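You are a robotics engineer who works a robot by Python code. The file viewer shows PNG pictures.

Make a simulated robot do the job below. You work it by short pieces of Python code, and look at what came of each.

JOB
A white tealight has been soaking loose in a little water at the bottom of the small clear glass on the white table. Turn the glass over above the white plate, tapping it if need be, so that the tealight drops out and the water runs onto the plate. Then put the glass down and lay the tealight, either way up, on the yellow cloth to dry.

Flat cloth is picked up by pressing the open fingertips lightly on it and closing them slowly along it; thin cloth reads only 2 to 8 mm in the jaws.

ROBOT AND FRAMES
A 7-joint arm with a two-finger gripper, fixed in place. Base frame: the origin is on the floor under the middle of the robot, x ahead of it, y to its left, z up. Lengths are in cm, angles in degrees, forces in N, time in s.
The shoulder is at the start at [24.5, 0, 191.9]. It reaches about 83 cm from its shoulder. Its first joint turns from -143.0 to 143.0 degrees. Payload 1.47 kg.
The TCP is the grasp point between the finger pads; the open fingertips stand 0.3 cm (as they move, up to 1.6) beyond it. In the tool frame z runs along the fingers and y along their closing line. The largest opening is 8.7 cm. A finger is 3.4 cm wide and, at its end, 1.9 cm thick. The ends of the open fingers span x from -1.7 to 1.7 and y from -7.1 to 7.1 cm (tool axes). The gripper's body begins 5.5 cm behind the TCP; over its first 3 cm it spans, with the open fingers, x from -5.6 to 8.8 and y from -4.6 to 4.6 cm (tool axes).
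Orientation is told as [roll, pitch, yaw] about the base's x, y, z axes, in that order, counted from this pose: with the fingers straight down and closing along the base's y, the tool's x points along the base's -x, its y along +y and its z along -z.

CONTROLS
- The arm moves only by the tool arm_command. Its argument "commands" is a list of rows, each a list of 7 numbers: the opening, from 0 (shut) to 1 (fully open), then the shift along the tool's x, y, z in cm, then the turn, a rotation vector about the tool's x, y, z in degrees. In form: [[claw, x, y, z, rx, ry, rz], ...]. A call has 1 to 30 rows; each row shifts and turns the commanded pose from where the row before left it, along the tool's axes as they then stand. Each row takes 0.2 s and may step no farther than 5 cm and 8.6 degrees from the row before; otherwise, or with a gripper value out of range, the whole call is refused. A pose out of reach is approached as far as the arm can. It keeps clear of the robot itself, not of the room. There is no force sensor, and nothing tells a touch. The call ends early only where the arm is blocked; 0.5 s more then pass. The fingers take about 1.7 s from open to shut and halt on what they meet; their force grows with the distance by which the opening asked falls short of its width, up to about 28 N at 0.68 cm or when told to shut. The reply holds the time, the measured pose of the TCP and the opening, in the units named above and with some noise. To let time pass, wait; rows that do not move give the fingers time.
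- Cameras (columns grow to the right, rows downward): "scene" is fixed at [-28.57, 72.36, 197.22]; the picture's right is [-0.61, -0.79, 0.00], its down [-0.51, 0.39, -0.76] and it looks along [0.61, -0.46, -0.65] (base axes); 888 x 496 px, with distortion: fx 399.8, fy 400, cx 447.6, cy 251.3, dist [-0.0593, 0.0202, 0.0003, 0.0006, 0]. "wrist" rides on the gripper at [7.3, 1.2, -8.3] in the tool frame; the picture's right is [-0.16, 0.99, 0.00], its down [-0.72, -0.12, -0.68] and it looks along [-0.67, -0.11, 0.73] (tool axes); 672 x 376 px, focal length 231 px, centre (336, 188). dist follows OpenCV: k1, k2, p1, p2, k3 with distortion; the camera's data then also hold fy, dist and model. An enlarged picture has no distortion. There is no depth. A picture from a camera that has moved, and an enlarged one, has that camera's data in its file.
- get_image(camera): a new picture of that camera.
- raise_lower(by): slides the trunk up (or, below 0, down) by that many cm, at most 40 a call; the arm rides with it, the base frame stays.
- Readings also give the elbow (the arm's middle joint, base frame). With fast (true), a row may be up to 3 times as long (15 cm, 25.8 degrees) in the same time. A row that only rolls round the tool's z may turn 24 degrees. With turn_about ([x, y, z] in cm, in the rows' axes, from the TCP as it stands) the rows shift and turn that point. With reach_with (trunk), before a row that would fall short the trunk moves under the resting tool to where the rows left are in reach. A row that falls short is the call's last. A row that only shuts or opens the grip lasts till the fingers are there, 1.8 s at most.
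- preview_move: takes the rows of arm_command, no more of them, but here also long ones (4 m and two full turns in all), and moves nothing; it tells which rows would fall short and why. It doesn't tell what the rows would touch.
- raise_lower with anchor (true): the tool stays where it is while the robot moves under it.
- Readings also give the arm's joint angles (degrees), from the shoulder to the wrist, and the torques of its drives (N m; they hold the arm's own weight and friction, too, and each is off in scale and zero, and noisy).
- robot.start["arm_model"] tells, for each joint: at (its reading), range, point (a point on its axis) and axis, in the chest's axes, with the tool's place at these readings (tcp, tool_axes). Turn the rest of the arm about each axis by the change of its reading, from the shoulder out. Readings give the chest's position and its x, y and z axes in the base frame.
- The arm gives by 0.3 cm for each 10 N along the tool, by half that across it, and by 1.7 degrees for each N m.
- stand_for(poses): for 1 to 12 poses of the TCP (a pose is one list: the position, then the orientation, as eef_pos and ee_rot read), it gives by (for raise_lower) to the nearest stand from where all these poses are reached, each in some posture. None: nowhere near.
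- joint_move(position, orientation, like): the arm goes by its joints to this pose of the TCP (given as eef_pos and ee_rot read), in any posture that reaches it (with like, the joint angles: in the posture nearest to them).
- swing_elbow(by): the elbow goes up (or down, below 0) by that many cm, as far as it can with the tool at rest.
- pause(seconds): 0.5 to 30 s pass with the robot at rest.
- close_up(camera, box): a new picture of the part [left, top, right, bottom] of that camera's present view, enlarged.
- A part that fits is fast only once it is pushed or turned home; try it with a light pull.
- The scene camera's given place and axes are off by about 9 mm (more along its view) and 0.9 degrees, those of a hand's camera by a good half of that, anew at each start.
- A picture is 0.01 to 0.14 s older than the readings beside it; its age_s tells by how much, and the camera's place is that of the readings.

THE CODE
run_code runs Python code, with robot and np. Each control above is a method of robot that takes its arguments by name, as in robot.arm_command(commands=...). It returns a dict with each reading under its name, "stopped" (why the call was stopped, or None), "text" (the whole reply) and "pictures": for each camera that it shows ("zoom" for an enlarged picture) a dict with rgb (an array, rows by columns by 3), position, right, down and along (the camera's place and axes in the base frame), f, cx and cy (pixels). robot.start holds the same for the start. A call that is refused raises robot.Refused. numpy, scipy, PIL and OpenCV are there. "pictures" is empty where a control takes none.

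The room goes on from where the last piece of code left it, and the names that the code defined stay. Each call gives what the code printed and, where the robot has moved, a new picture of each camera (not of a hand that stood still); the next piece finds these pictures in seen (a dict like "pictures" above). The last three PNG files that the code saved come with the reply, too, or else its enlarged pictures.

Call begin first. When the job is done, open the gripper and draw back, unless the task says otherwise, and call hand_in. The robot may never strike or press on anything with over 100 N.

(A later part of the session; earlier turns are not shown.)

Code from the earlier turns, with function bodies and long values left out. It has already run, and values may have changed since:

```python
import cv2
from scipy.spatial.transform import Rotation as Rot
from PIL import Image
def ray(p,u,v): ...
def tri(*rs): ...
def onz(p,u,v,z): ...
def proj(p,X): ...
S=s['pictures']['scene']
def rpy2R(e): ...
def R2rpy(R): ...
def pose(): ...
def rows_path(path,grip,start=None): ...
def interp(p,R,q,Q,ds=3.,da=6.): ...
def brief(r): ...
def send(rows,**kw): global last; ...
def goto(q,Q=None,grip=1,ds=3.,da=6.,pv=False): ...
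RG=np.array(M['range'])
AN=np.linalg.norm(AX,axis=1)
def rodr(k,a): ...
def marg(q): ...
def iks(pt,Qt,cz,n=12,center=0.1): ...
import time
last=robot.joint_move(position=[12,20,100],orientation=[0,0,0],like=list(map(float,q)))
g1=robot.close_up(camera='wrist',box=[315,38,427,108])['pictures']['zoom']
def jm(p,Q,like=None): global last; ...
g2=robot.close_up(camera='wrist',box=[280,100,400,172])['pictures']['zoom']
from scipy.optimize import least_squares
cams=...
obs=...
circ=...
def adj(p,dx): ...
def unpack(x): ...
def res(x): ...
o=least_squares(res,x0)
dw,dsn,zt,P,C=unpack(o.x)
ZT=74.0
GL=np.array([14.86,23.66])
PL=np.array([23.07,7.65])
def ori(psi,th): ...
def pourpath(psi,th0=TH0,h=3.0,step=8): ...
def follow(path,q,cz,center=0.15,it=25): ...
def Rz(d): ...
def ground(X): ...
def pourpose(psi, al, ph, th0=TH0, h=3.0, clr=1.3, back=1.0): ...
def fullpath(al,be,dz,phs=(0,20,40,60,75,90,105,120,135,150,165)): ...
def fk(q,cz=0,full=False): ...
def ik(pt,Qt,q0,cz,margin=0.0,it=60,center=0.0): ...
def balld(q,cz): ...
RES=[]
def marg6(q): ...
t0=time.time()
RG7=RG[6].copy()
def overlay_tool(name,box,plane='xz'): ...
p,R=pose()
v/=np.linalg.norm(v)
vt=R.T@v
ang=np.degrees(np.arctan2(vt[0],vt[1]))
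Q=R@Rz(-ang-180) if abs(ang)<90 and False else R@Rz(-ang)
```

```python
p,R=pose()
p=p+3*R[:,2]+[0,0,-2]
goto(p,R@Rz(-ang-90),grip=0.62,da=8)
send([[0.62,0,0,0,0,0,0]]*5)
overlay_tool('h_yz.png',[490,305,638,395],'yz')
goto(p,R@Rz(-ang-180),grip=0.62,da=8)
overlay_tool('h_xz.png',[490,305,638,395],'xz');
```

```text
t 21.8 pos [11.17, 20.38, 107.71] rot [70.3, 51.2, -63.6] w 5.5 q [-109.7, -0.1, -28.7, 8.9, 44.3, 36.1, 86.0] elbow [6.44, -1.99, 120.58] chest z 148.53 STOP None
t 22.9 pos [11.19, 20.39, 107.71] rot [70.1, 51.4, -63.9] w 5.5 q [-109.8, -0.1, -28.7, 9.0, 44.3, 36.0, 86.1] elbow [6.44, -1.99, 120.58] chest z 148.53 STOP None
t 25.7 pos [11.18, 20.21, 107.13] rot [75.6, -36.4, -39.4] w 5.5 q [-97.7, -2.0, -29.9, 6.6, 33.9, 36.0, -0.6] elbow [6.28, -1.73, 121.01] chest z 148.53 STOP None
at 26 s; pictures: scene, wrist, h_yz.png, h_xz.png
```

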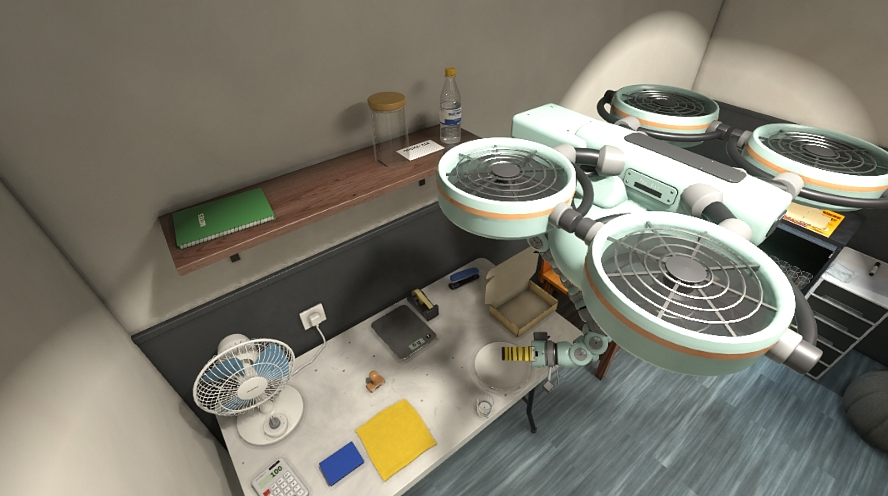

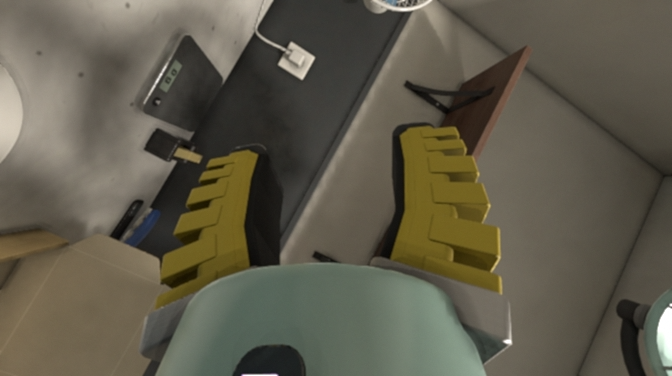

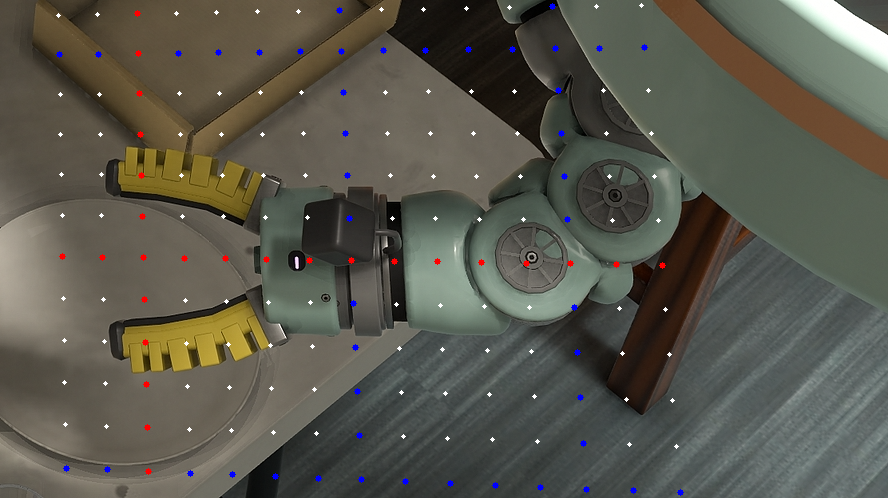

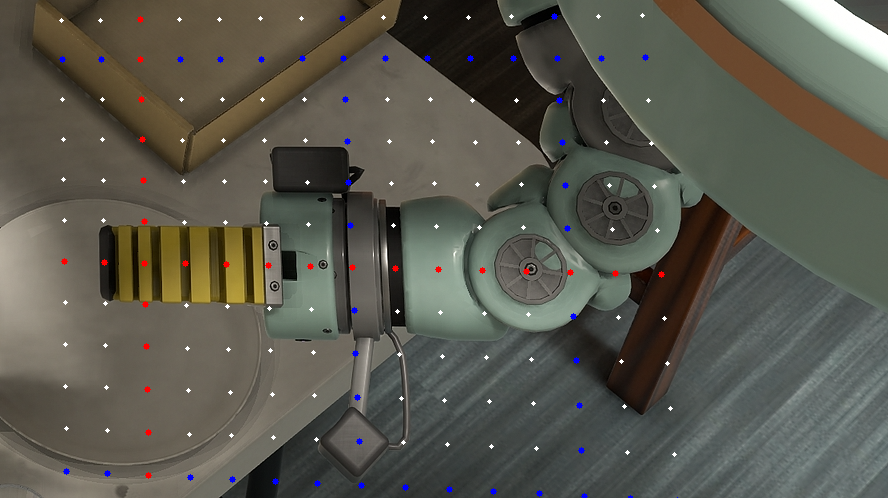

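```python
HAND=np.array([[x,s_*y,z] for x in(-1.75,1.75) for s_ in(-1,1) for y,z in((3,1.8),(4.8,1.8),(5.4,0.7),(5.4,-1.5),(4.8,-4.5),(4.2,-6.5))]+
 [[x,y,z] for x,z in((9.9,-9.8),(8.3,-8.0),(8.2,-11.5),(6.6,-9.7),(8.6,-12)) for y in(-0.2,3.0)]+
 [[-5.7,y,z] for y in(-2,2) for z in(-6.3,-10.3)]+
 [[3.7*np.cos(t),3.7*np.sin(t),z] for t in np.radians(np.arange(0,360,45)) for z in(-5.6,-11,-17,-21)])
TH0=18.;PSG=45.;ZG=77.3;DEEP=0.3
QG=ori(PSG,TH0)
PG=np.r_[GL,ZG]+DEEP*np.array([np.cos(np.radians(PSG)),np.sin(np.radians(PSG)),0])
GAX=QG.T@np.array([0,0,1.]);MOUTH=QG.T@(np.r_[GL,80.5]-PG);BASE=QG.T@(np.r_[GL,ZT]-PG)
def lipinfo(p,Q):
    g=Q@GAX;m=p+Q@MOUTH;n=np.array([0,0,-1.])+g[2]*g;n/=max(np.linalg.norm(n),1e-6)
    return np.degrees(np.arccos(np.clip(g[2],-1,1))),m+2.72*n,g
def glasspts(p,Q):
    e1=np.cross(GAX,[0,1,0]);e2=np.array([0,1.,0])
    return p+np.array([c_+r_*(np.cos(t)*e1+np.sin(t)*e2) for c_,r_ in((MOUTH,2.72),(BASE,2.4)) for t in np.radians(np.arange(0,360,30))])@Q.T
def clear(p,Q):
    X=p+HAND@Q.T;Y=glasspts(p,Q)
    return (X[:,2]-ground(X)).min(),(Y[:,2]-ground(Y)).min()
def rp(psi,be,rho,mxy,zmin,clr=1.4):
    Q=ori(psi,be)@Rz(rho)
    p=np.r_[mxy,0]-Q@MOUTH;p[2]=zmin
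    ch,cg=clear(p,Q);p[2]+=max(0,clr-ch,2.4-cg)
    return p,Q
SCH=[(18,0,84),(21,15,83.3),(24,30,82.6),(27,45,82),(29,60,81.4),(30,75,81),(30,90,81),(30,105,81),(30,120,81),(29,135,81.2),(28,150,81.4),(27,165,81.6),(25,180,82),(18,180,83.5),(10,180,85),(2,180,86.5)]
MXY=PL+[-0.3,1.0]
def pour(psi): return [rp(psi,b_,r_,MXY,z_) for b_,r_,z_ in SCH]
for (p,Q),sc in zip(pour(80),SCH):
    ph,lip,g=lipinfo(p,Q);print(sc[:2],p,'tilt %.0f'%ph,lip-[*PL,74.7],'dir %.0f'%np.degrees(np.arctan2(g[1],g[0])),np.array(clear(p,Q)))
print('grasp',clear(PG,QG))
t0=time.time();RES=[]
for cz1 in (122,125,128):
  for q0 in iks(PG,QG,cz1,n=24,center=0.15):
    if q0[6]>10: continue
    Qp,wp,mp,jp=follow(interp(PG,QG,PG-7*QG[:,2],QG,ds=2),q0,cz1,it=10)
    for lift in (7,10):
      for psi in (60,80,100):
        pp=pour(psi);path=interp(PG+[0,0,7],QG,*pp[0],ds=3,da=8)+pp
        cz2=cz1+lift
        Qs,w,m,j=follow(path,q0,cz2,it=10)
        if max(w,wp)<1: RES.append((min(m,marg(q0)),mp,cz1,cz2,psi,j,q0,Qs))
RES.sort(key=lambda r:-r[0])
for m,mp,cz1,cz2,psi,j,q0,Qs in RES[:20]: print(cz1,cz2,psi,'marg %.0f pre %.0f jump %.0f b %.0f'%(m,mp,j,min(balld(q,cz2) for q in Qs)),q0.round(),Qs[-16].round(),Qs[-8].round(),Qs[-1].round())
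print(time.time()-t0)
```

```text
(18, 0) [22.82  8.95 84.  ] tilt 0 [-0.3  1.  12.5] dir 93 [5.44 6.  ]
(21, 15) [22.05  8.95 83.3 ] tilt 14 [ 2.33  0.97 11.04] dir -1 [4.84 4.84]
(24, 30) [21.34  9.03 82.6 ] tilt 29 [2.08 0.85 9.45] dir -4 [3.59 3.92]
(27, 45) [20.75  9.2  82.  ] tilt 42 [1.69 0.74 7.91] dir -7 [2.36 3.34]
(29, 60) [20.32  9.49 81.4 ] tilt 56 [1.2  0.66 6.37] dir -13 [1.43 2.97]
(30, 75) [20.09  9.86 81.41] tilt 68 [0.65 0.68 5.48] dir -19 [1.4  3.39]
(30, 90) [20.06 10.25 81.16] tilt 81 [0.08 0.82 4.41] dir -26 [1.4 3.4]
(30, 105) [20.22 10.61 81.41] tilt 93 [-0.43  1.09  3.97] dir -33 [1.4  3.97]
(30, 120) [20.57 10.91 81.36] tilt 105 [-0.82  1.46  3.39] dir -42 [1.4  3.42]
(29, 135) [21.08 11.11 81.2 ] tilt 116 [-1.04  1.93  2.85] dir -52 [1.58 2.92]
(28, 150) [21.72 11.2  81.79] tilt 126 [-0.99  2.43  3.22] dir -64 [1.4  3.23]
(27, 165) [22.44 11.17 82.26] tilt 133 [-0.61  2.82  3.6 ] dir -80 [1.4  3.64]
(25, 180) [23.19 11.02 82.33] tilt 137 [0.05 2.96 3.64] dir -100 [1.4  3.64]
(18, 180) [23.14 10.74 83.89] tilt 144 [0.08 3.17 5.18] dir -100 [1.4  5.18]
(10, 180) [23.08 10.39 85.48] tilt 152 [0.12 3.37 6.82] dir -100 [1.4  6.82]
(2, 180) [23.01 10.01 86.68] tilt 160 [0.14 3.52 8.14] dir -100 [1.4  8.14]
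grasp (np.float64(1.079420506608571), np.float64(0.0))
125 135 60 marg 18 pre 12 jump 18 b 10 [-111.    0.  -21.   11. -122.  -30.  -55.] [-119.  -12.  -19.   15. -141.  -26.  -35.] [-118.  -12.  -20.   18. -130.  -20.   71.] [-114.   -9.  -16.   10. -146.  -33.  153.]
128 135 60 marg 18 pre 7 jump 18 b 10 [-111.    4.  -19.    5. -112.  -32.  -43.] [-119.  -12.  -19.   15. -141.  -26.  -35.] [-118.  -12.  -20.   18. -130.  -20.   71.] [-114.   -9.  -16.   10. -146.  -33.  153.]
128 135 60 marg 18 pre 6 jump 18 b 10 [ -96.    3.  -22.    3. -126.  -32.  -40.] [-117.  -12.  -19.   15. -143.  -25.  -35.] [-118.  -12.  -20.   18. -130.  -20.   71.] [-114.   -9.  -16.   10. -146.  -33.  153.]
125 132 60 marg 14 pre 12 jump 18 b 10 [-111.    0.  -21.   11. -122.  -30.  -55.] [-125.  -14.  -24.   18. -146.  -24.  -40.] [-125.  -13.  -25.   21. -133.  -19.   65.] [-119.  -12.  -19.   14. -150.  -31.  147.]
122 132 60 marg 14 pre 14 jump 18 b 10 [-107.   -3.  -26.   13. -134.  -28.  -62.] [-124.  -14.  -24.   18. -146.  -24.  -40.] [-125.  -13.  -25.   21. -133.  -19.   65.] [-119.  -12.  -19.   14. -150.  -31.  147.]
125 135 80 marg 12 pre 12 jump 18 b 10 [-111.    0.  -21.   11. -122.  -30.  -55.] [-126.  -15.  -15.   17. -149.  -22.  -30.] [-126.  -14.  -17.   20. -136.  -15.   74.] [-124.  -12.  -12.   12. -152.  -30.  158.]
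128 135 80 marg 12 pre 7 jump 18 b 10 [-111.    4.  -19.    5. -112.  -32.  -43.] [-126.  -15.  -15.   17. -149.  -22.  -30.] [-126.  -14.  -17.   20. -136.  -15.   74.] [-124.  -12.  -12.   12. -152.  -30.  158.]
128 135 80 marg 12 pre 6 jump 18 b 10 [ -96.    3.  -22.    3. -126.  -32.  -40.] [-125.  -15.  -15.   17. -150.  -21.  -30.] [-126.  -14.  -17.   20. -136.  -15.   74.] [-124.  -12.  -12.   12. -152.  -30.  158.]
122 132 80 marg 8 pre 14 jump 18 b 10 [-107.   -3.  -26.   13. -134.  -28.  -62.] [-131.  -17.  -20.   20. -153.  -20.  -34.] [-131.  -16.  -22.   23. -140.  -14.   69.] [-127.  -14.  -15.   16. -156.  -27.  153.]
125 132 80 marg 7 pre 12 jump 18 b 10 [-111.    0.  -21.   11. -122.  -30.  -55.] [-131.  -17.  -20.   20. -153.  -20.  -34.] [-131.  -16.  -22.   23. -140.  -14.   69.] [-127.  -14.  -15.   16. -156.  -27.  153.]
128 138 60 marg 7 pre 6 jump 35 b 10 [ -96.    3.  -22.    3. -126.  -32.  -40.] [-111.  -10.  -15.   11. -141.  -27.  -27.] [-114.  -10.  -16.   14. -129.  -21.   79.] [-106.   -5.  -13.    2. -142.  -37.  165.]
128 138 60 marg 7 pre 7 jump 25 b 10 [-111.    4.  -19.    5. -112.  -32.  -43.] [-114.   -9.  -16.   11. -139.  -27.  -28.] [-114.  -10.  -16.   14. -128.  -21.   79.] [-106.   -5.  -13.    2. -142.  -37.  165.]
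128 138 80 marg 6 pre 7 jump 20 b 10 [-111.    4.  -19.    5. -112.  -32.  -43.] [-123.  -12.  -12.   13. -146.  -24.  -24.] [-124.  -12.  -13.   16. -135.  -17.   81.] [-120.   -8.  -10.    5. -149.  -33.  166.]
128 138 80 marg 6 pre 6 jump 24 b 10 [ -96.    3.  -22.    3. -126.  -32.  -40.] [-122.  -12.  -12.   13. -148.  -24.  -24.] [-124.  -12.  -13.   16. -135.  -17.   81.] [-120.   -8.  -10.    5. -149.  -33.  166.]
128 138 60 marg 6 pre 6 jump 35 b 10 [ 87.  -2.  22.  -2.  51. -32. -39.] [ 75.  10.  15. -11.  34. -26. -26.] [ 65.  10.  16. -14.  52. -21.  79.] [ 71.   5.  14.  -2.  41. -37. 165.]
128 138 60 marg 6 pre 6 jump 34 b 10 [101.  -4.  24.   4.  46. -35. -33.] [ 74.  10.  15. -11.  34. -26. -26.] [ 65.  10.  16. -14.  52. -21.  79.] [ 71.   4.  14.  -2.  41. -37. 165.]
128 138 60 marg 5 pre 8 jump 26 b 9 [ 62.  -4.  17.  -7.  74. -32. -45.] [ 57.   8.  16. -11.  50. -29. -30.] [ 59.   9.  16. -14.  58. -22.  77.] [ 68.   4.  14.  -2.  45. -37. 165.]
128 135 100 marg 4 pre 6 jump 18 b 10 [ -96.    3.  -22.    3. -126.  -32.  -40.] [-131.  -17.   -9.   18. -156.  -19.  -20.] [-134.  -16.  -12.   21. -142.  -12.   82.] [-132.  -13.   -8.   13. -157.  -28.  165.]
128 135 100 marg 4 pre 7 jump 18 b 10 [-111.    4.  -19.    5. -112.  -32.  -43.] [-131.  -17.   -9.   18. -156.  -19.  -21.] [-134.  -16.  -12.   21. -142.  -12.   82.] [-132.  -13.   -8.   13. -157.  -28.  165.]
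125 135 100 marg 4 pre 12 jump 18 b 10 [-111.    0.  -21.   11. -122.  -30.  -55.] [-132.  -17.   -9.   18. -156.  -19.  -21.] [-134.  -16.  -12.   21. -142.  -12.   82.] [-132.  -13.   -8.   13. -157.  -28.  165.]
15.533215284347534
at 26 s; pictures: none, as the robot has not moved
```

```python
cz=last['chest position'][2];DZ=cz-125
pre=PG-7*QG[:,2]+[0,0,DZ]
q,e,a_=ik(pre,QG,[-111,0,-21,11,-122,-30,-55],cz,center=0.15);print(pre,q,e,a_,marg(q))
send([[1,0,0,0,0,0,0]])
jm(pre,QG,like=q)
MXY=PL+[0.3,0.5]
def pour2(dz=0,psis=(60,80)):
    out=[]
    for b_,r_,z_ in SCH:
        p,Q=rp(np.interp(r_,[0,135],psis),b_,r_,MXY,z_);out.append((p+[0,0,dz],Q))
    return out
for cz2 in (132,135,138):
  for psis in ((60,80),(60,60)):
    path=[(PG+[0,0,DZ],QG),(PG+[0,0,7+cz-cz2],QG)]+pour2(cz-cz2,psis)
    print(cz2,psis,robot.preview_move(commands=rows_path(path,1))['text'][:250])
```

```text
[ 10.36  19.16 102.99] [-111.96    1.01  -26.45    7.28 -125.04  -35.1   -50.6 ] 2.008116488060949e-05 6.466026882928955e-05 11.690908640831683
t 26.7 pos [11.14, 20.17, 107.14] rot [75.6, -36.4, -39.4] w 8.74 q [-97.7, -2.0, -29.9, 6.6, 33.9, 36.0, -0.5] elbow [6.2, -1.52, 120.56] chest z 148.53 STOP None
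t 33.5 pos [10.29, 19.08, 102.92] rot [0.4, 72.1, -134.5] w 8.74 q [-118.6, 1.9, -25.0, 8.4, -118.9, -35.3, -52.1] elbow [7.54, -2.03, 118.97] chest z 148.53 STOP None
132 (60, 80) every row is in reach
132 (60, 60) every row is in reach
135 (60, 80) every row is in reach
135 (60, 60) every row is in reach
138 (60, 80) would fall short: row 2 (row 2: the arm can't take that pose from this posture; short by 0.4 cm and 0.0 degrees; another posture of the arm reaches the last pose; with reach_with the robot looks for a place from which the rows are in reach)
138 (60, 60) would fall short: row 2 (row 2: the arm can't take that pose from this posture; short by 0.4 cm and 0.0 degrees; another posture of the arm reaches the last pose; with reach_with the robot looks for a place from which the rows are in reach)
at 33 s; pictures: scene, wrist
```

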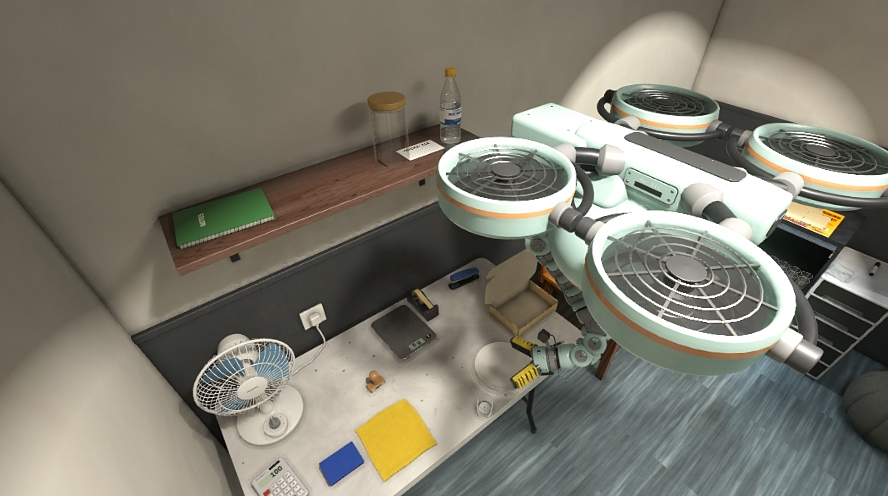

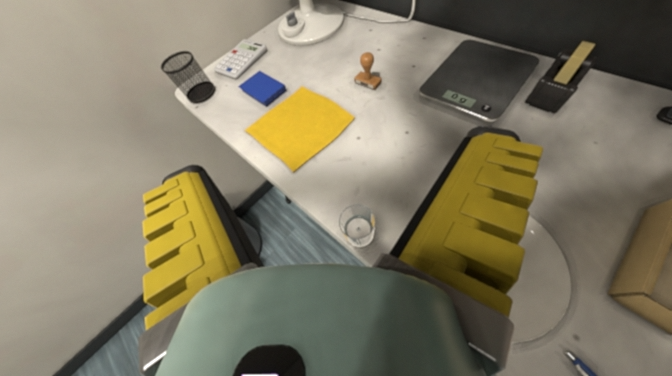

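```python
def dense(path,ds=1.5,da=4.,start=None):
    p,R=start if start is not None else pose();out=[]
    for q,Q in path:
        out+=interp(p,R,q,Q,ds,da);p,R=q,Q
    return out
def err(p,Q):
    pm,Rm=pose();print('   err',pm-p,Rot.from_matrix(Rm@Q.T).as_rotvec(degrees=True))
def run(path,grip,ds=1.5,da=4.):
    r=send(rows_path(dense(path,ds,da),grip));err(*path[-1]);return r
cz2=134.5;dz=148.5-cz2
pp=pour2(dz)
run([(PG+[0,0,DZ],QG)],1)
run([(PG+[0,0,7+dz],QG),pp[0]],1,2,5)
for i,j in ((1,5),(5,9),(9,13),(13,16)):
    run(pp[i:j],1,1.5,6)
print(last['text'])
```

```text
t 34.9 pos [15.1, 23.93, 100.86] rot [-0.7, 71.9, -135.9] w 8.74 q [-107.7, -0.2, -22.0, 10.3, -124.8, -29.8, -54.8] elbow [9.89, 0.22, 117.21] chest z 148.41 STOP None
   err [0.03 0.06 0.03] [ 0.08  0.22 -0.23]
t 37.6 pos [23.65, 8.54, 98.08] rot [-0.1, 71.7, -119.8] w 8.74 q [-125.5, -12.3, -20.1, 16.0, -137.0, -25.9, -37.0] elbow [20.23, -15.44, 118.28] chest z 148.41 STOP None
   err [0.13 0.13 0.08] [-0.24  0.18  0.3 ]
t 40.4 pos [21.06, 9.41, 95.4] rot [-57.5, 26.3, 174.4] w 8.74 q [-126.3, -13.2, -20.4, 18.3, -134.8, -19.7, 14.8] elbow [20.95, -15.16, 118.28] chest z 148.39 STOP None
   err [-0.07 -0.03  0.  ] [ 0.07 -0.38 -0.07]
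t 43.1 pos [21.26, 10.46, 95.32] rot [-56.5, -25.7, 151.5] w 8.74 q [-125.7, -14.6, -17.7, 20.0, -136.9, -15.7, 74.6] elbow [23.31, -15.49, 118.43] chest z 148.45 STOP None
   err [-0.   -0.03 -0.04] [ 0.17 -0.05 -0.26]
t 46.0 pos [23.77, 10.22, 96.24] rot [0.4, -65.1, 79.7] w 8.74 q [-126.8, -15.5, -14.3, 19.8, -139.3, -16.8, 142.8] elbow [26.27, -16.25, 118.24] chest z 148.5 STOP None
   err [-0.02 -0.3  -0.09] [0.13 0.15 0.06]
t 47.6 pos [23.73, 9.75, 100.73] rot [-1.8, -87.8, 81.7] w 8.74 q [-133.7, -11.6, -13.7, 12.6, -145.0, -30.4, 155.0] elbow [26.36, -15.06, 116.15] chest z 148.5 STOP None
   err [0.12 0.24 0.01] [-0.21 -0.03 -0.1 ]
t: 47.6
eef_pos: [23.73, 9.75, 100.73]
ee_rot: [-1.8, -87.8, 81.7]
grip_width: 8.74
joint angles: [-133.7, -11.6, -13.7, 12.6, -145.0, -30.4, 155.0]
joint torques: [0.7, -2.55, -1.64, 3.41, -0.87, -0.66, 0.02]
elbow: [26.36, -15.06, 116.15]
joints allow a turn about the tool's z of: [20.0, -330.0]
trunk travel left (down, up): [-85.9, 38.1]
chest position: [-0.03, 0.03, 148.5]
chest axes: [[1.0, 0.0, 0.0], [0.0, 1.0, 0.0], [0.0, 0.0, 1.0]]
at 48 s; pictures: scene, wrist
```

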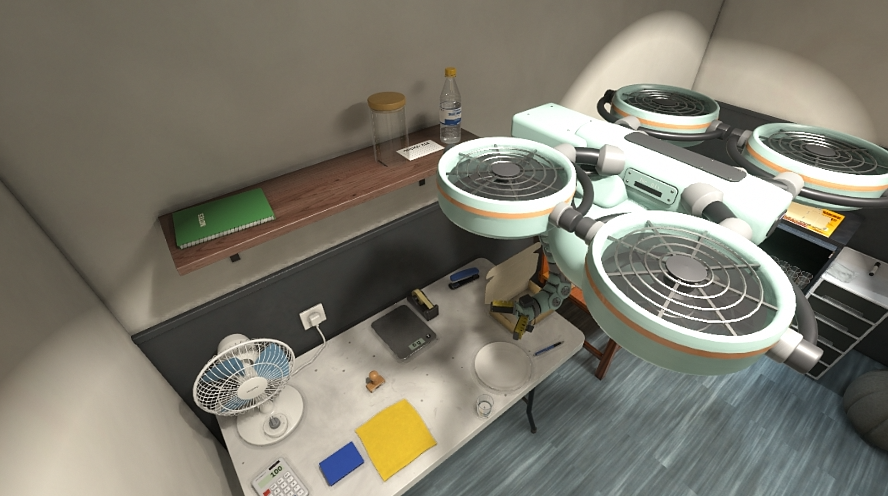

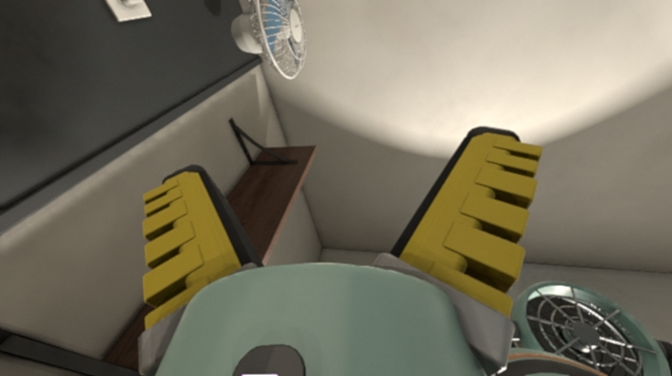

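```python
run(pp[::-1][1:],1,2,8)
run([(PG+[0,0,7+dz],QG),(PG-7*QG[:,2]+[0,0,DZ],QG)],1,2.5,6)
last=robot.raise_lower(by=-16.5);brief(last)
def ov_glass(name,cam='wrist',box=None,center=GL):
    z=(robot.close_up(camera=cam,box=box)['pictures']['zoom'] if box else robot.get_image(camera=cam)['pictures'][cam])
    zc=adj(z,dw if cam=='wrist' else dsn);im=np.ascontiguousarray(z['rgb']).copy()
    t=np.radians(np.arange(0,360,15))
    for c_,r_,h,col in ((center,2.65,80.47,(255,0,0)),(center,2.3,ZT,(0,255,0)),(PL,9.89,76.04,(0,0,255))):
        for u in proj(zc,np.c_[c_[0]+r_*np.cos(t),c_[1]+r_*np.sin(t),h+0*t]): cv2.circle(im,(int(round(u[0])),int(round(u[1]))),1,col,-1)
    Image.fromarray(im).save(name);return z
g3=ov_glass('o1.png',box=[240,90,480,240])
```

```text
t 53.3 pos [23.67, 8.51, 98.04] rot [0.4, 72.1, -119.2] w 8.74 q [-111.6, -13.9, -18.8, 16.1, -148.8, -23.6, -32.9] elbow [18.44, -16.17, 118.56] chest z 148.57 STOP None
   err [0.15 0.1  0.04] [ 0.03 -0.16  0.42]
t 56.2 pos [10.29, 19.16, 103.05] rot [-0.2, 72.0, -135.5] w 8.74 q [-100.9, -1.0, -28.3, 5.9, -136.4, -34.7, -49.4] elbow [6.67, -1.84, 119.75] chest z 148.31 STOP None
   err [-0.07 -0.    0.06] [ 0.04  0.04 -0.31]
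t 59.2 pos [10.23, 19.19, 86.83] rot [-0.5, 72.1, -135.8] w 8.74 q [-108.7, 0.6, -27.1, 6.9, -128.1, -35.0, -50.2] elbow [7.2, -1.53, 103.2] chest z 132.13 STOP None
at 59 s; pictures: scene, wrist, o1.png
```

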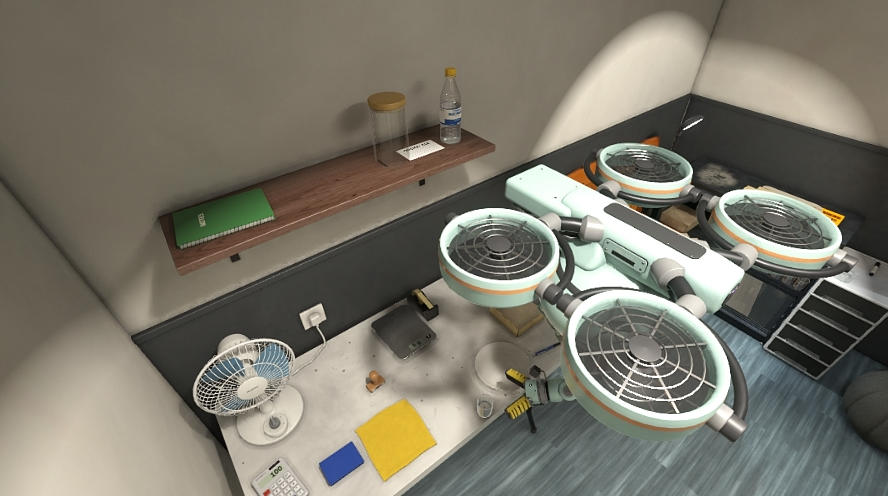

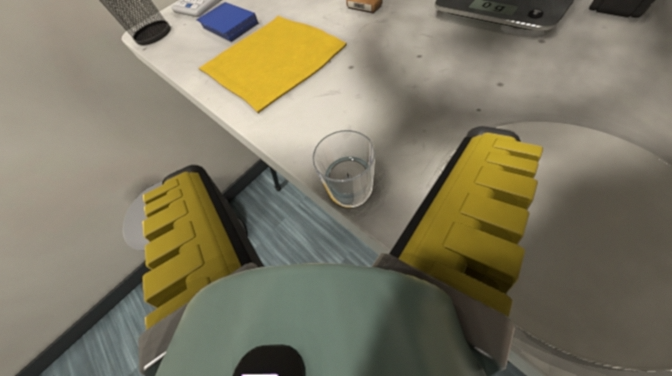

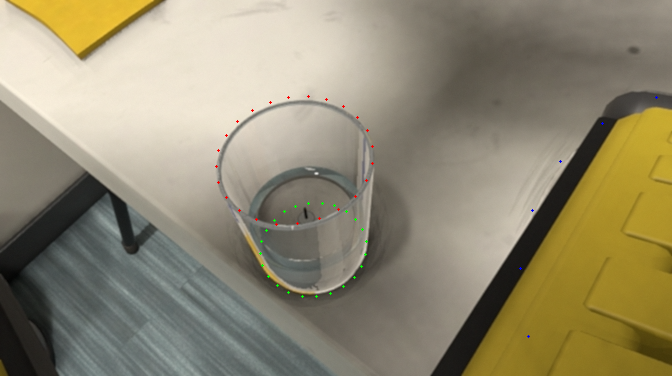

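```python
w3=robot.close_up(camera='wrist',box=[380,30,620,165])['pictures']['zoom']
Image.fromarray(w3['rgb']).save('w3.png')
last=robot.raise_lower(by=-5.3);brief(last)
g4=ov_glass('o2.png',box=[220,30,500,200])
print(proj(adj(w3,dw),np.array([P[k] for k in ('spot3','spot4','spot5','spot6')])))
```

```text
t 60.5 pos [10.3, 19.28, 81.31] rot [-0.4, 72.0, -135.7] w 8.74 q [-110.1, 0.9, -26.8, 6.9, -126.4, -35.1, -50.1] elbow [6.67, -1.59, 97.89] chest z 126.89 STOP None
[[-80.94 104.41]
 [107.83  74.06]
 [331.46 151.46]
 [271.96 221.66]]
at 60 s; pictures: scene, wrist, w3.png, o2.png
```

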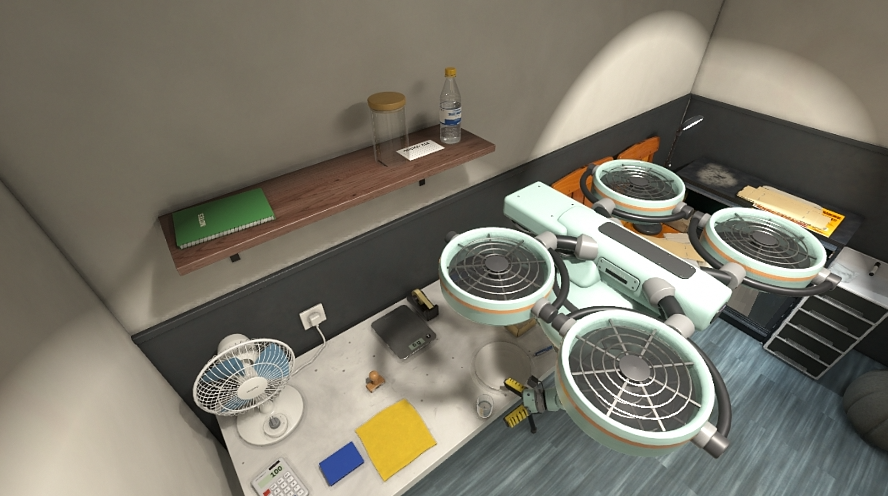

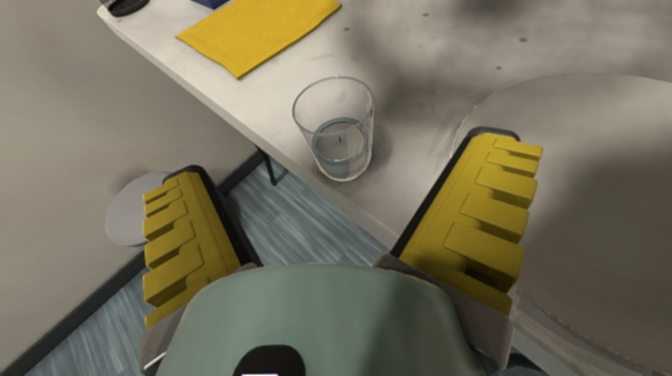

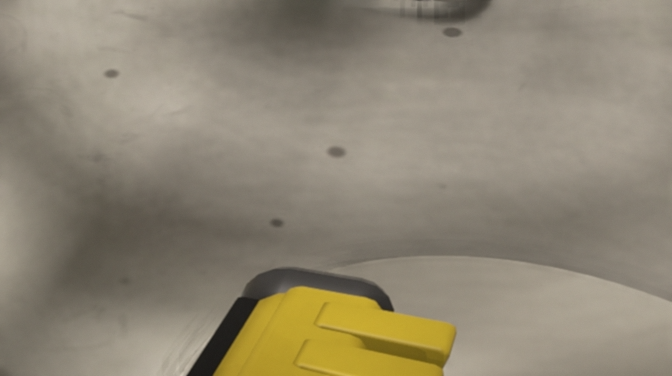

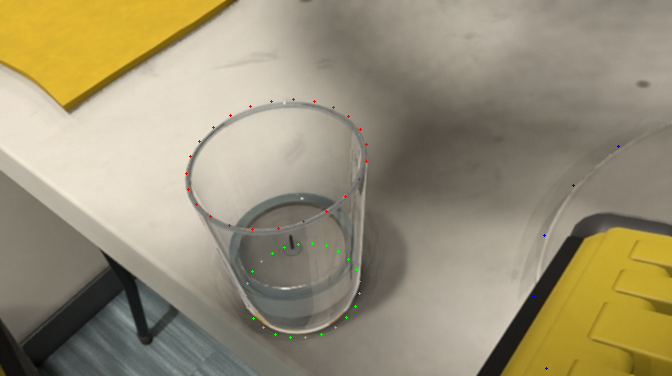

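```python
cams.update(g3=(g3,'w'),w3=(w3,'w'),g4=(g4,'w'))
obs['spot4']['w3']=(111.5,73.5);obs['spot5']['w3']=(336.5,152);obs['spot6']['w3']=(277,223);obs['spot6']['g3']=(634,50);obs['spot6']['g4']=(643,84)
obs['wick']['g4']=(292,249)
circ['rim']['g3']=[(305,101),(373,160),(290,228),(219,172),(355,114),(236,213)]
circ['rim']['g4']=[(290,103),(365,152),(265,232),(188,183),(214,128),(343,200)]
circ['plate']['w3']=[(450,256),(560,268),(660,297),(345,266)]
circ['plate']['g4']=[(600,162),(548,230),(660,127)]
o=least_squares(res,o.x);dw,dsn,zt,P,C=unpack(o.x)
print(dw,dsn,zt,P,C,np.sqrt(np.mean(o.fun**2)),sep='\n')
sd=np.sqrt(np.diag(np.linalg.inv(o.jac.T@o.jac)));print(sd)
G1=adj(g1,dw);G2=adj(g2,dw)
print('edge',onz(G1,0,80,zt),onz(G1,440,3,zt),onz(G2,152,0,zt),onz(G2,318,375,zt))
```

```text
[ 0.37  0.05  0.32 -0.37 -0.58 -0.32]
[ 0.03  0.11  0.02 -0.12  0.46  0.78]
73.94956531687136
{'spot1': array([14.69, 14.13, 73.95]), 'spot2': array([21.98, -5.25, 73.95]), 'spot5': array([37.35, 18.56, 73.95]), 'spot6': array([32.19, 18.59, 73.95]), 'spot4': array([37.56, 30.04, 73.95]), 'spot3': array([30.68, 37.25, 73.95]), 'wick': array([14.86, 23.66, 76.61])}
{'rim': array([14.87, 23.66, 80.38,  2.64]), 'plate': array([23.  ,  7.65, 76.01,  9.87]), 'tea': array([14.85, 23.64, 76.67,  1.92])}
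0.5793466173734924
[0.04 0.04 0.08 0.05 0.05 0.08 0.42 0.43 0.32 0.17 0.16 0.14 0.05 0.05
 0.05 0.08 0.09 0.07 0.05 0.06 0.04 0.07 0.05 0.07 0.06 0.03 0.03 0.07
 0.03 0.03 0.04 0.02 0.07 0.07 0.08 0.04 0.05 0.04 0.1  0.03]
edge [12.22 16.25 73.95] [12.28 26.84 73.95] [12.13 28.36 73.95] [12.05 15.08 73.95]
at 60 s; pictures: none, as the robot has not moved
```

```python
last=robot.raise_lower(by=-1.3);brief(last)
run([(PG-3.5*QG[:,2]+[0,0,0.6],QG)],0.9,0.8,3)
run([(PG+[0,0,0.5],QG)],0.9,0.6,3)
ov_glass('o1.png',box=[200,60,500,280])
ov_glass('o2.png','scene',box=[440,365,588,448]);
```

```text
t 61.3 pos [10.27, 19.24, 80.25] rot [0.0, 71.8, -135.3] w 8.74 q [-111.9, 1.1, -26.5, 7.3, -124.9, -35.1, -50.7] elbow [7.41, -1.85, 96.66] chest z 125.56 STOP None
t 62.6 pos [12.73, 21.75, 78.95] rot [-0.1, 72.0, -134.8] w 7.91 q [-110.9, 0.2, -24.0, 9.2, -125.1, -32.2, -53.5] elbow [9.07, -1.11, 95.3] chest z 125.57 STOP None
   err [ 0.01  0.23 -0.03] [0.02 0.02 0.3 ]
t 64.3 pos [15.11, 23.74, 77.7] rot [-0.2, 72.1, -135.5] w 7.91 q [-108.7, 0.2, -21.7, 9.9, -123.3, -30.3, -53.8] elbow [9.73, -0.09, 93.91] chest z 125.57 STOP None
   err [ 0.04 -0.13 -0.1 ] [ 0.11 -0.03 -0.31]
at 64 s; pictures: scene, wrist, o1.png, o2.png
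```

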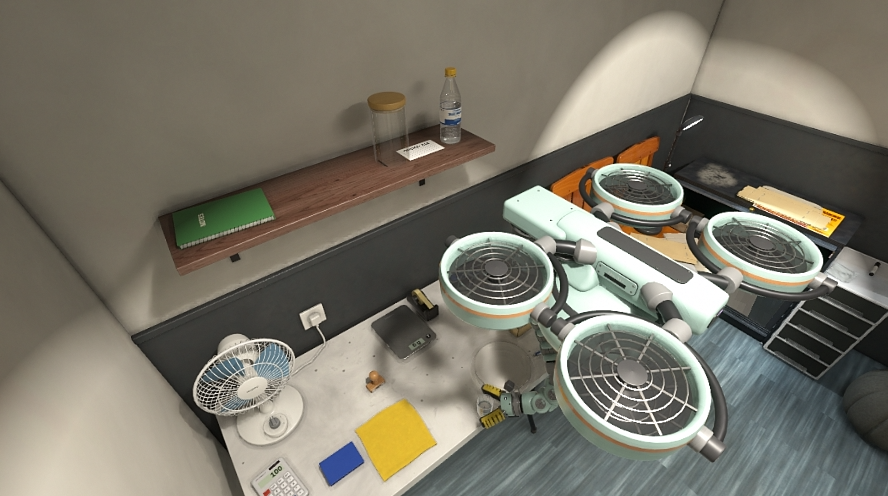

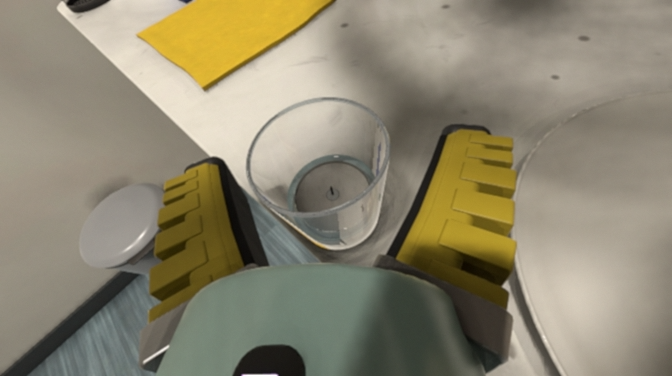

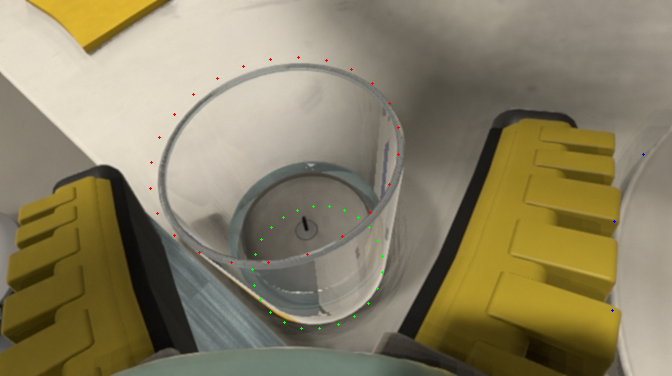

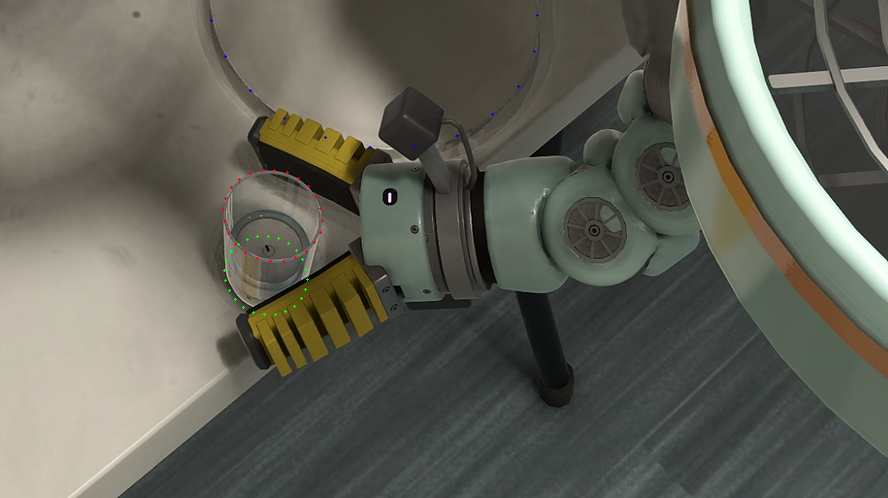

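```python
run([(PG,QG)],0.9,0.3,3)
send([[g,0,0,0,0,0,0] for g in (0.8,0.72,0.66,0.66)])
send([[g,0,0,0,0,0,0] for g in (0.61,0.57,0.53,0.49,0.49,0.49,0.49)])
ov_glass('o1.png',box=[200,60,500,280])
ov_glass('o2.png','scene',box=[440,365,588,448]);
```

```text
t 65.1 pos [14.93, 23.68, 77.32] rot [0.0, 72.1, -134.9] w 7.91 q [-108.5, 0.4, -21.4, 9.3, -122.9, -30.4, -52.7] elbow [9.93, 0.04, 94.04] chest z 125.57 STOP None
   err [-0.14 -0.19  0.02] [ 0.07 -0.07  0.1 ]
t 66.9 pos [14.94, 23.67, 77.31] rot [0.0, 72.1, -134.9] w 5.92 q [-108.5, 0.4, -21.4, 9.3, -122.9, -30.4, -52.7] elbow [9.93, 0.04, 94.04] chest z 125.57 STOP None
t 69.5 pos [14.93, 23.66, 77.29] rot [0.0, 72.1, -134.9] w 4.93 q [-108.5, 0.4, -21.4, 9.3, -122.9, -30.4, -52.6] elbow [9.93, 0.04, 94.04] chest z 125.57 STOP None
at 71 s; pictures: scene, wrist, o1.png, o2.png
```

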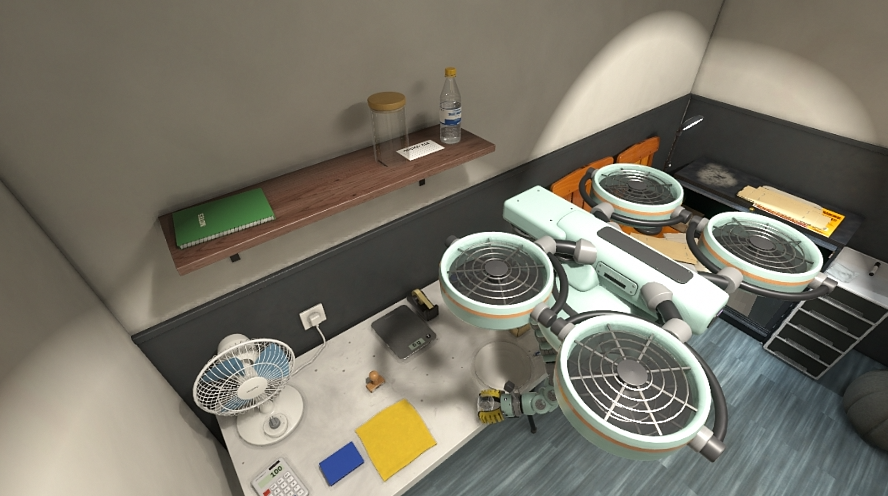

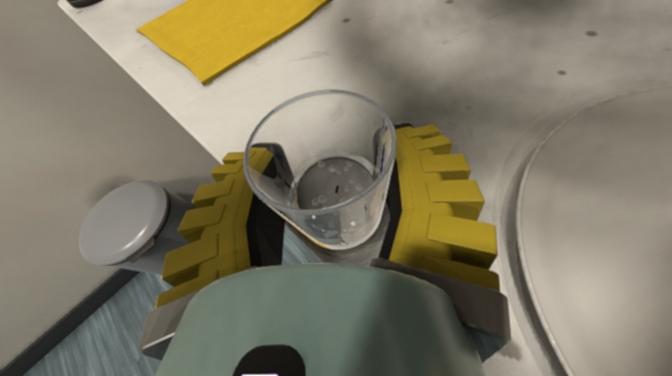

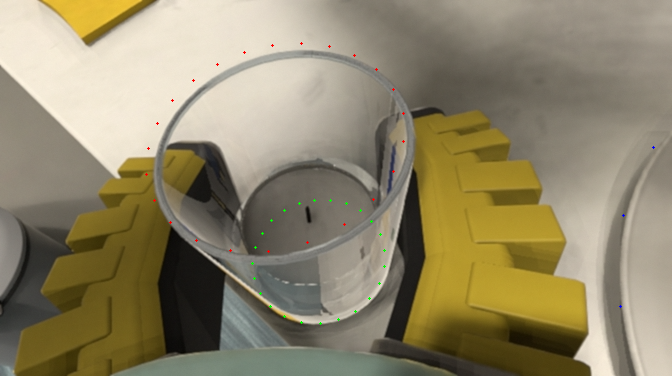

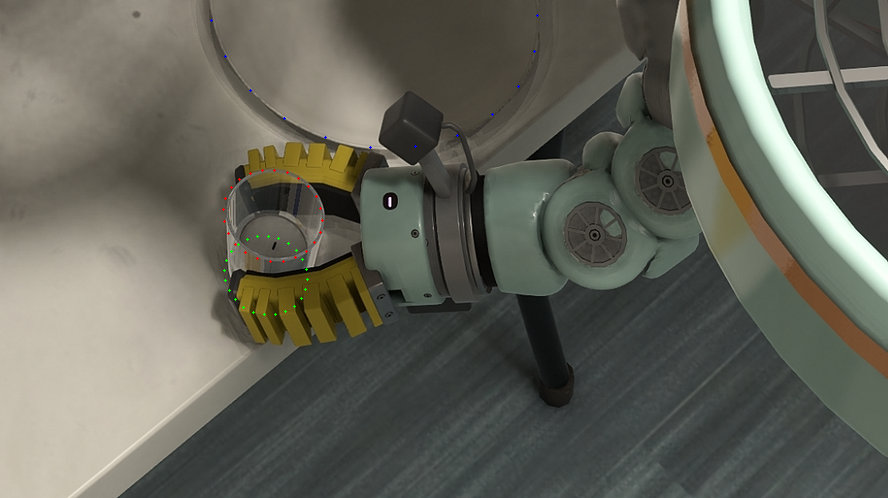

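```python
GRIP=0.485
PGa,QGa=pose()
gbefore=robot.close_up(camera='wrist',box=[200,60,500,280])['pictures']['zoom']
last=robot.raise_lower(by=2);brief(last)
last=robot.raise_lower(by=7);brief(last)
gafter=robot.close_up(camera='wrist',box=[200,60,500,280])['pictures']['zoom']
robot.close_up(camera='scene',box=[440,345,588,428]);
```

```text
t 75.6 pos [15.01, 23.87, 79.39] rot [-0.4, 72.1, -135.2] w 4.93 q [-106.9, -0.2, -22.1, 9.8, -125.6, -30.0, -53.7] elbow [9.41, 0.16, 95.98] chest z 127.16 STOP None
t 77.3 pos [15.06, 23.61, 86.29] rot [0.1, 72.0, -134.6] w 4.93 q [-104.6, -0.3, -22.4, 9.3, -127.6, -29.9, -52.8] elbow [9.23, 0.09, 103.13] chest z 134.25 STOP None
at 78 s; pictures: scene, wrist, 126_zoom.png, 129_zoom.png, 130_zoom.png
```

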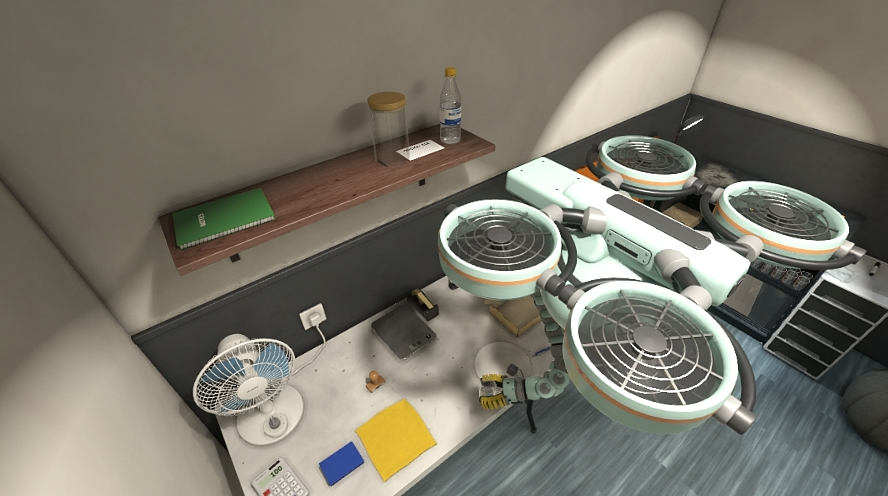

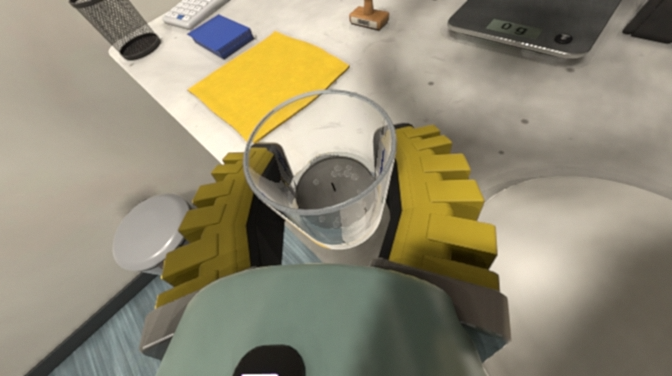

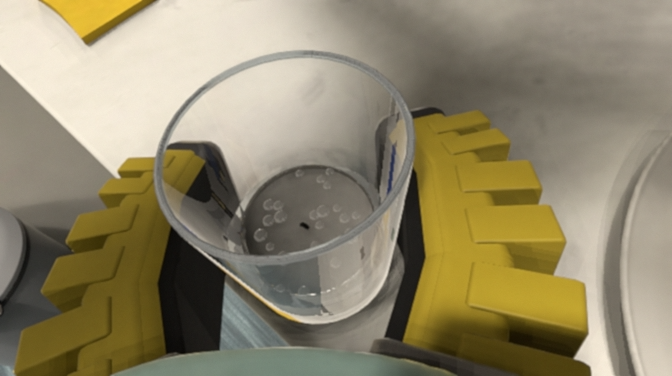

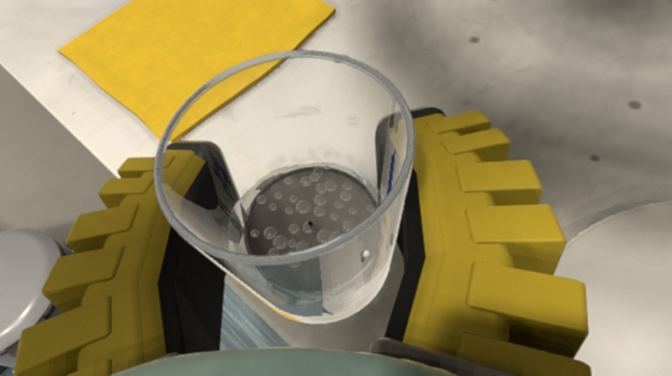

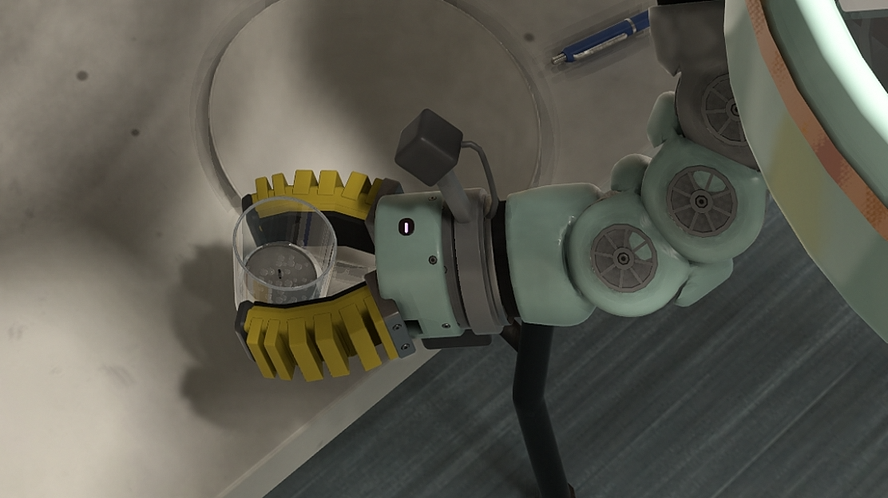

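```python
ga=adj(gafter,dw);p,R=pose()
pts=[(300,53),(411,140),(290,258),(158,180),(200,92),(375,77),(375,220),(195,240)]
def rr(x): return [np.linalg.norm(onz(ga,*uv,x[2])[:2]-x[:2])-2.64 for uv in pts]
oo=least_squares(rr,[15,23.6,89.4]);print(oo.x,oo.fun,R.T@(oo.x-p),MOUTH)
MOUTH=R.T@(oo.x-p);BASE=MOUTH-6.45*GAX
pp=pour2(0)
for (p_,Q_),sc in zip(pp,SCH):
    ph,lip,g=lipinfo(p_,Q_);print(sc[:2],p_,'tilt %.0f'%ph,lip-[*PL,74.7],'dir %.0f'%np.degrees(np.arctan2(g[1],g[0])),np.array(clear(p_,Q_)))
print(robot.preview_move(commands=rows_path(pp,GRIP))['text'])
run([pp[0]],GRIP,0.8,2)
robot.close_up(camera='scene',box=[440,325,588,408]);
```

```text
[14.75 23.46 89.32] [ 0.03  0.   -0.01 -0.    0.01 -0.06  0.05 -0.02] [ 2.78 -0.12 -1.25] [ 2.95  0.   -1.27]
(18, 0) [23.63  8.38 84.  ] tilt 0 [ 0.3   0.5  12.33] dir 117 [5.36 5.88]
(21, 15) [22.92  8.6  83.3 ] tilt 14 [ 2.8  -0.33 10.91] dir -18 [4.73 4.76]
(24, 30) [22.27  8.83 82.6 ] tilt 29 [ 2.56 -0.29  9.36] dir -19 [3.59 3.88]
(27, 45) [21.71  9.06 82.  ] tilt 42 [ 2.18 -0.21  7.86] dir -21 [2.36 3.33]
(29, 60) [21.31  9.34 81.4 ] tilt 56 [ 1.71 -0.12  6.37] dir -24 [1.43 3.  ]
(30, 75) [21.07  9.64 81.41] tilt 68 [1.18 0.03 5.52] dir -28 [1.4  3.45]
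(30, 90) [21.    9.93 81.16] tilt 81 [0.65 0.27 4.49] dir -32 [1.4  3.79]
(30, 105) [21.08 10.17 81.41] tilt 93 [0.17 0.6  4.09] dir -37 [1.4  4.09]
(30, 120) [21.32 10.36 81.36] tilt 105 [-0.21  0.98  3.54] dir -44 [1.4  3.57]
(29, 135) [21.7  10.48 81.2 ] tilt 116 [-0.44  1.43  3.01] dir -52 [1.58 3.08]
(28, 150) [22.28 10.58 81.4 ] tilt 126 [-0.39  1.93  3.  ] dir -64 [1.83 3.  ]
(27, 165) [22.95 10.58 81.6 ] tilt 133 [-0.01  2.32  3.1 ] dir -80 [1.47 3.14]
(25, 180) [23.66 10.44 82.33] tilt 137 [0.65 2.46 3.78] dir -100 [1.4  3.78]
(18, 180) [23.61 10.19 83.89] tilt 144 [0.68 2.67 5.33] dir -100 [1.4  5.33]
(10, 180) [23.55  9.86 85.55] tilt 152 [0.72 2.87 7.05] dir -100 [1.4  7.05]
(2, 180) [23.49  9.5  86.75] tilt 160 [0.74 3.02 8.38] dir -100 [1.4  8.38]
every row is in reach
t 87.0 pos [23.62, 8.46, 84.1] rot [-0.6, 71.9, -120.6] w 4.93 q [-123.4, -12.7, -20.3, 16.1, -139.3, -25.5, -36.6] elbow [19.89, -15.55, 104.05] chest z 134.25 STOP None
   err [-0.01  0.08  0.1 ] [ 0.01  0.21 -0.03]
at 88 s; pictures: scene, wrist, 134_zoom.png
```

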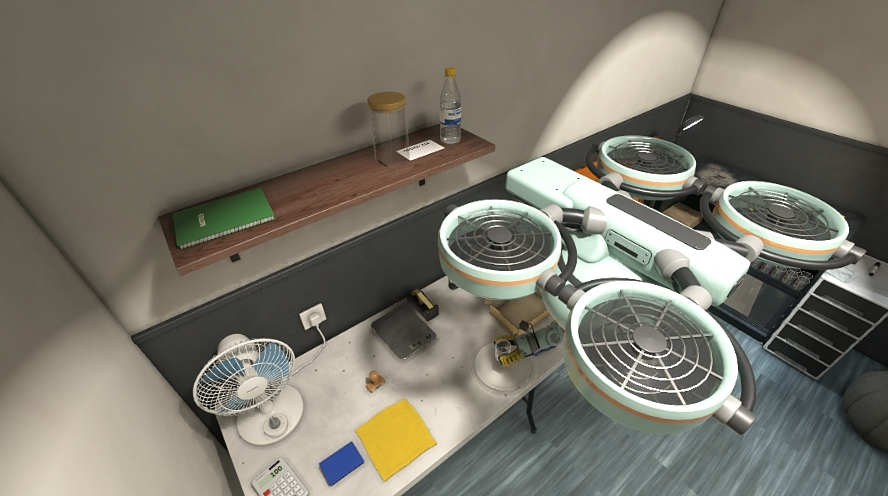

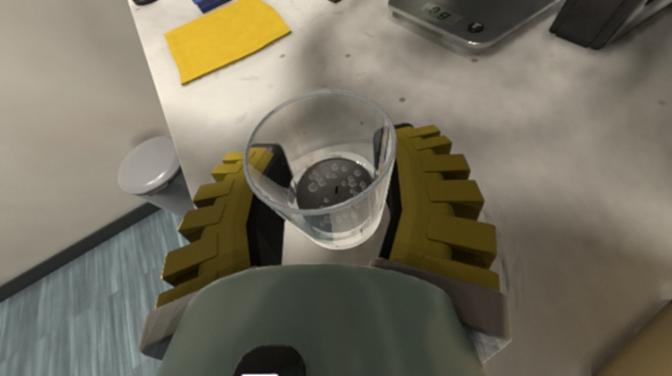

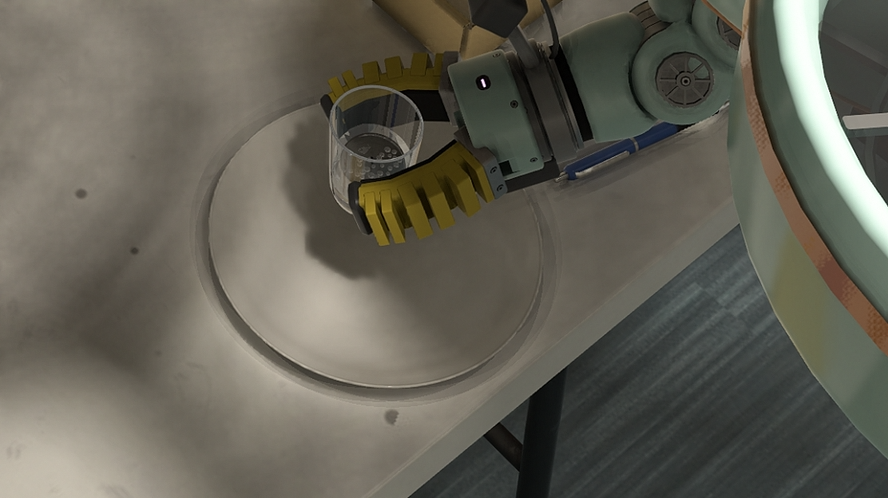

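```python
def look(sbox=[440,325,588,408],wbox=[180,40,520,260]):
    a_=robot.close_up(camera='scene',box=sbox)['pictures']['zoom']
    b_=robot.close_up(camera='wrist',box=wbox)['pictures']['zoom'] if wbox else None
    print('tilt',lipinfo(*pose())[0].round(),'lip',lipinfo(*pose())[1],'clear',np.array(clear(*pose())))
    return a_,b_
run(pp[1:5],GRIP,0.8,3.9)
look();
```

```text
t 94.9 pos [21.2, 9.36, 81.46] rot [-57.2, 25.9, 174.7] w 4.93 q [-127.5, -13.2, -20.4, 18.4, -133.7, -19.7, 14.5] elbow [21.32, -15.64, 104.43] chest z 134.45 STOP None
   err [-0.11  0.02  0.06] [-0.16  0.05  0.1 ]
tilt 56.0 lip [24.67  7.56 81.13] clear [1.49 3.06]
at 96 s; pictures: scene, wrist, 137_zoom.png, 138_zoom.png
```

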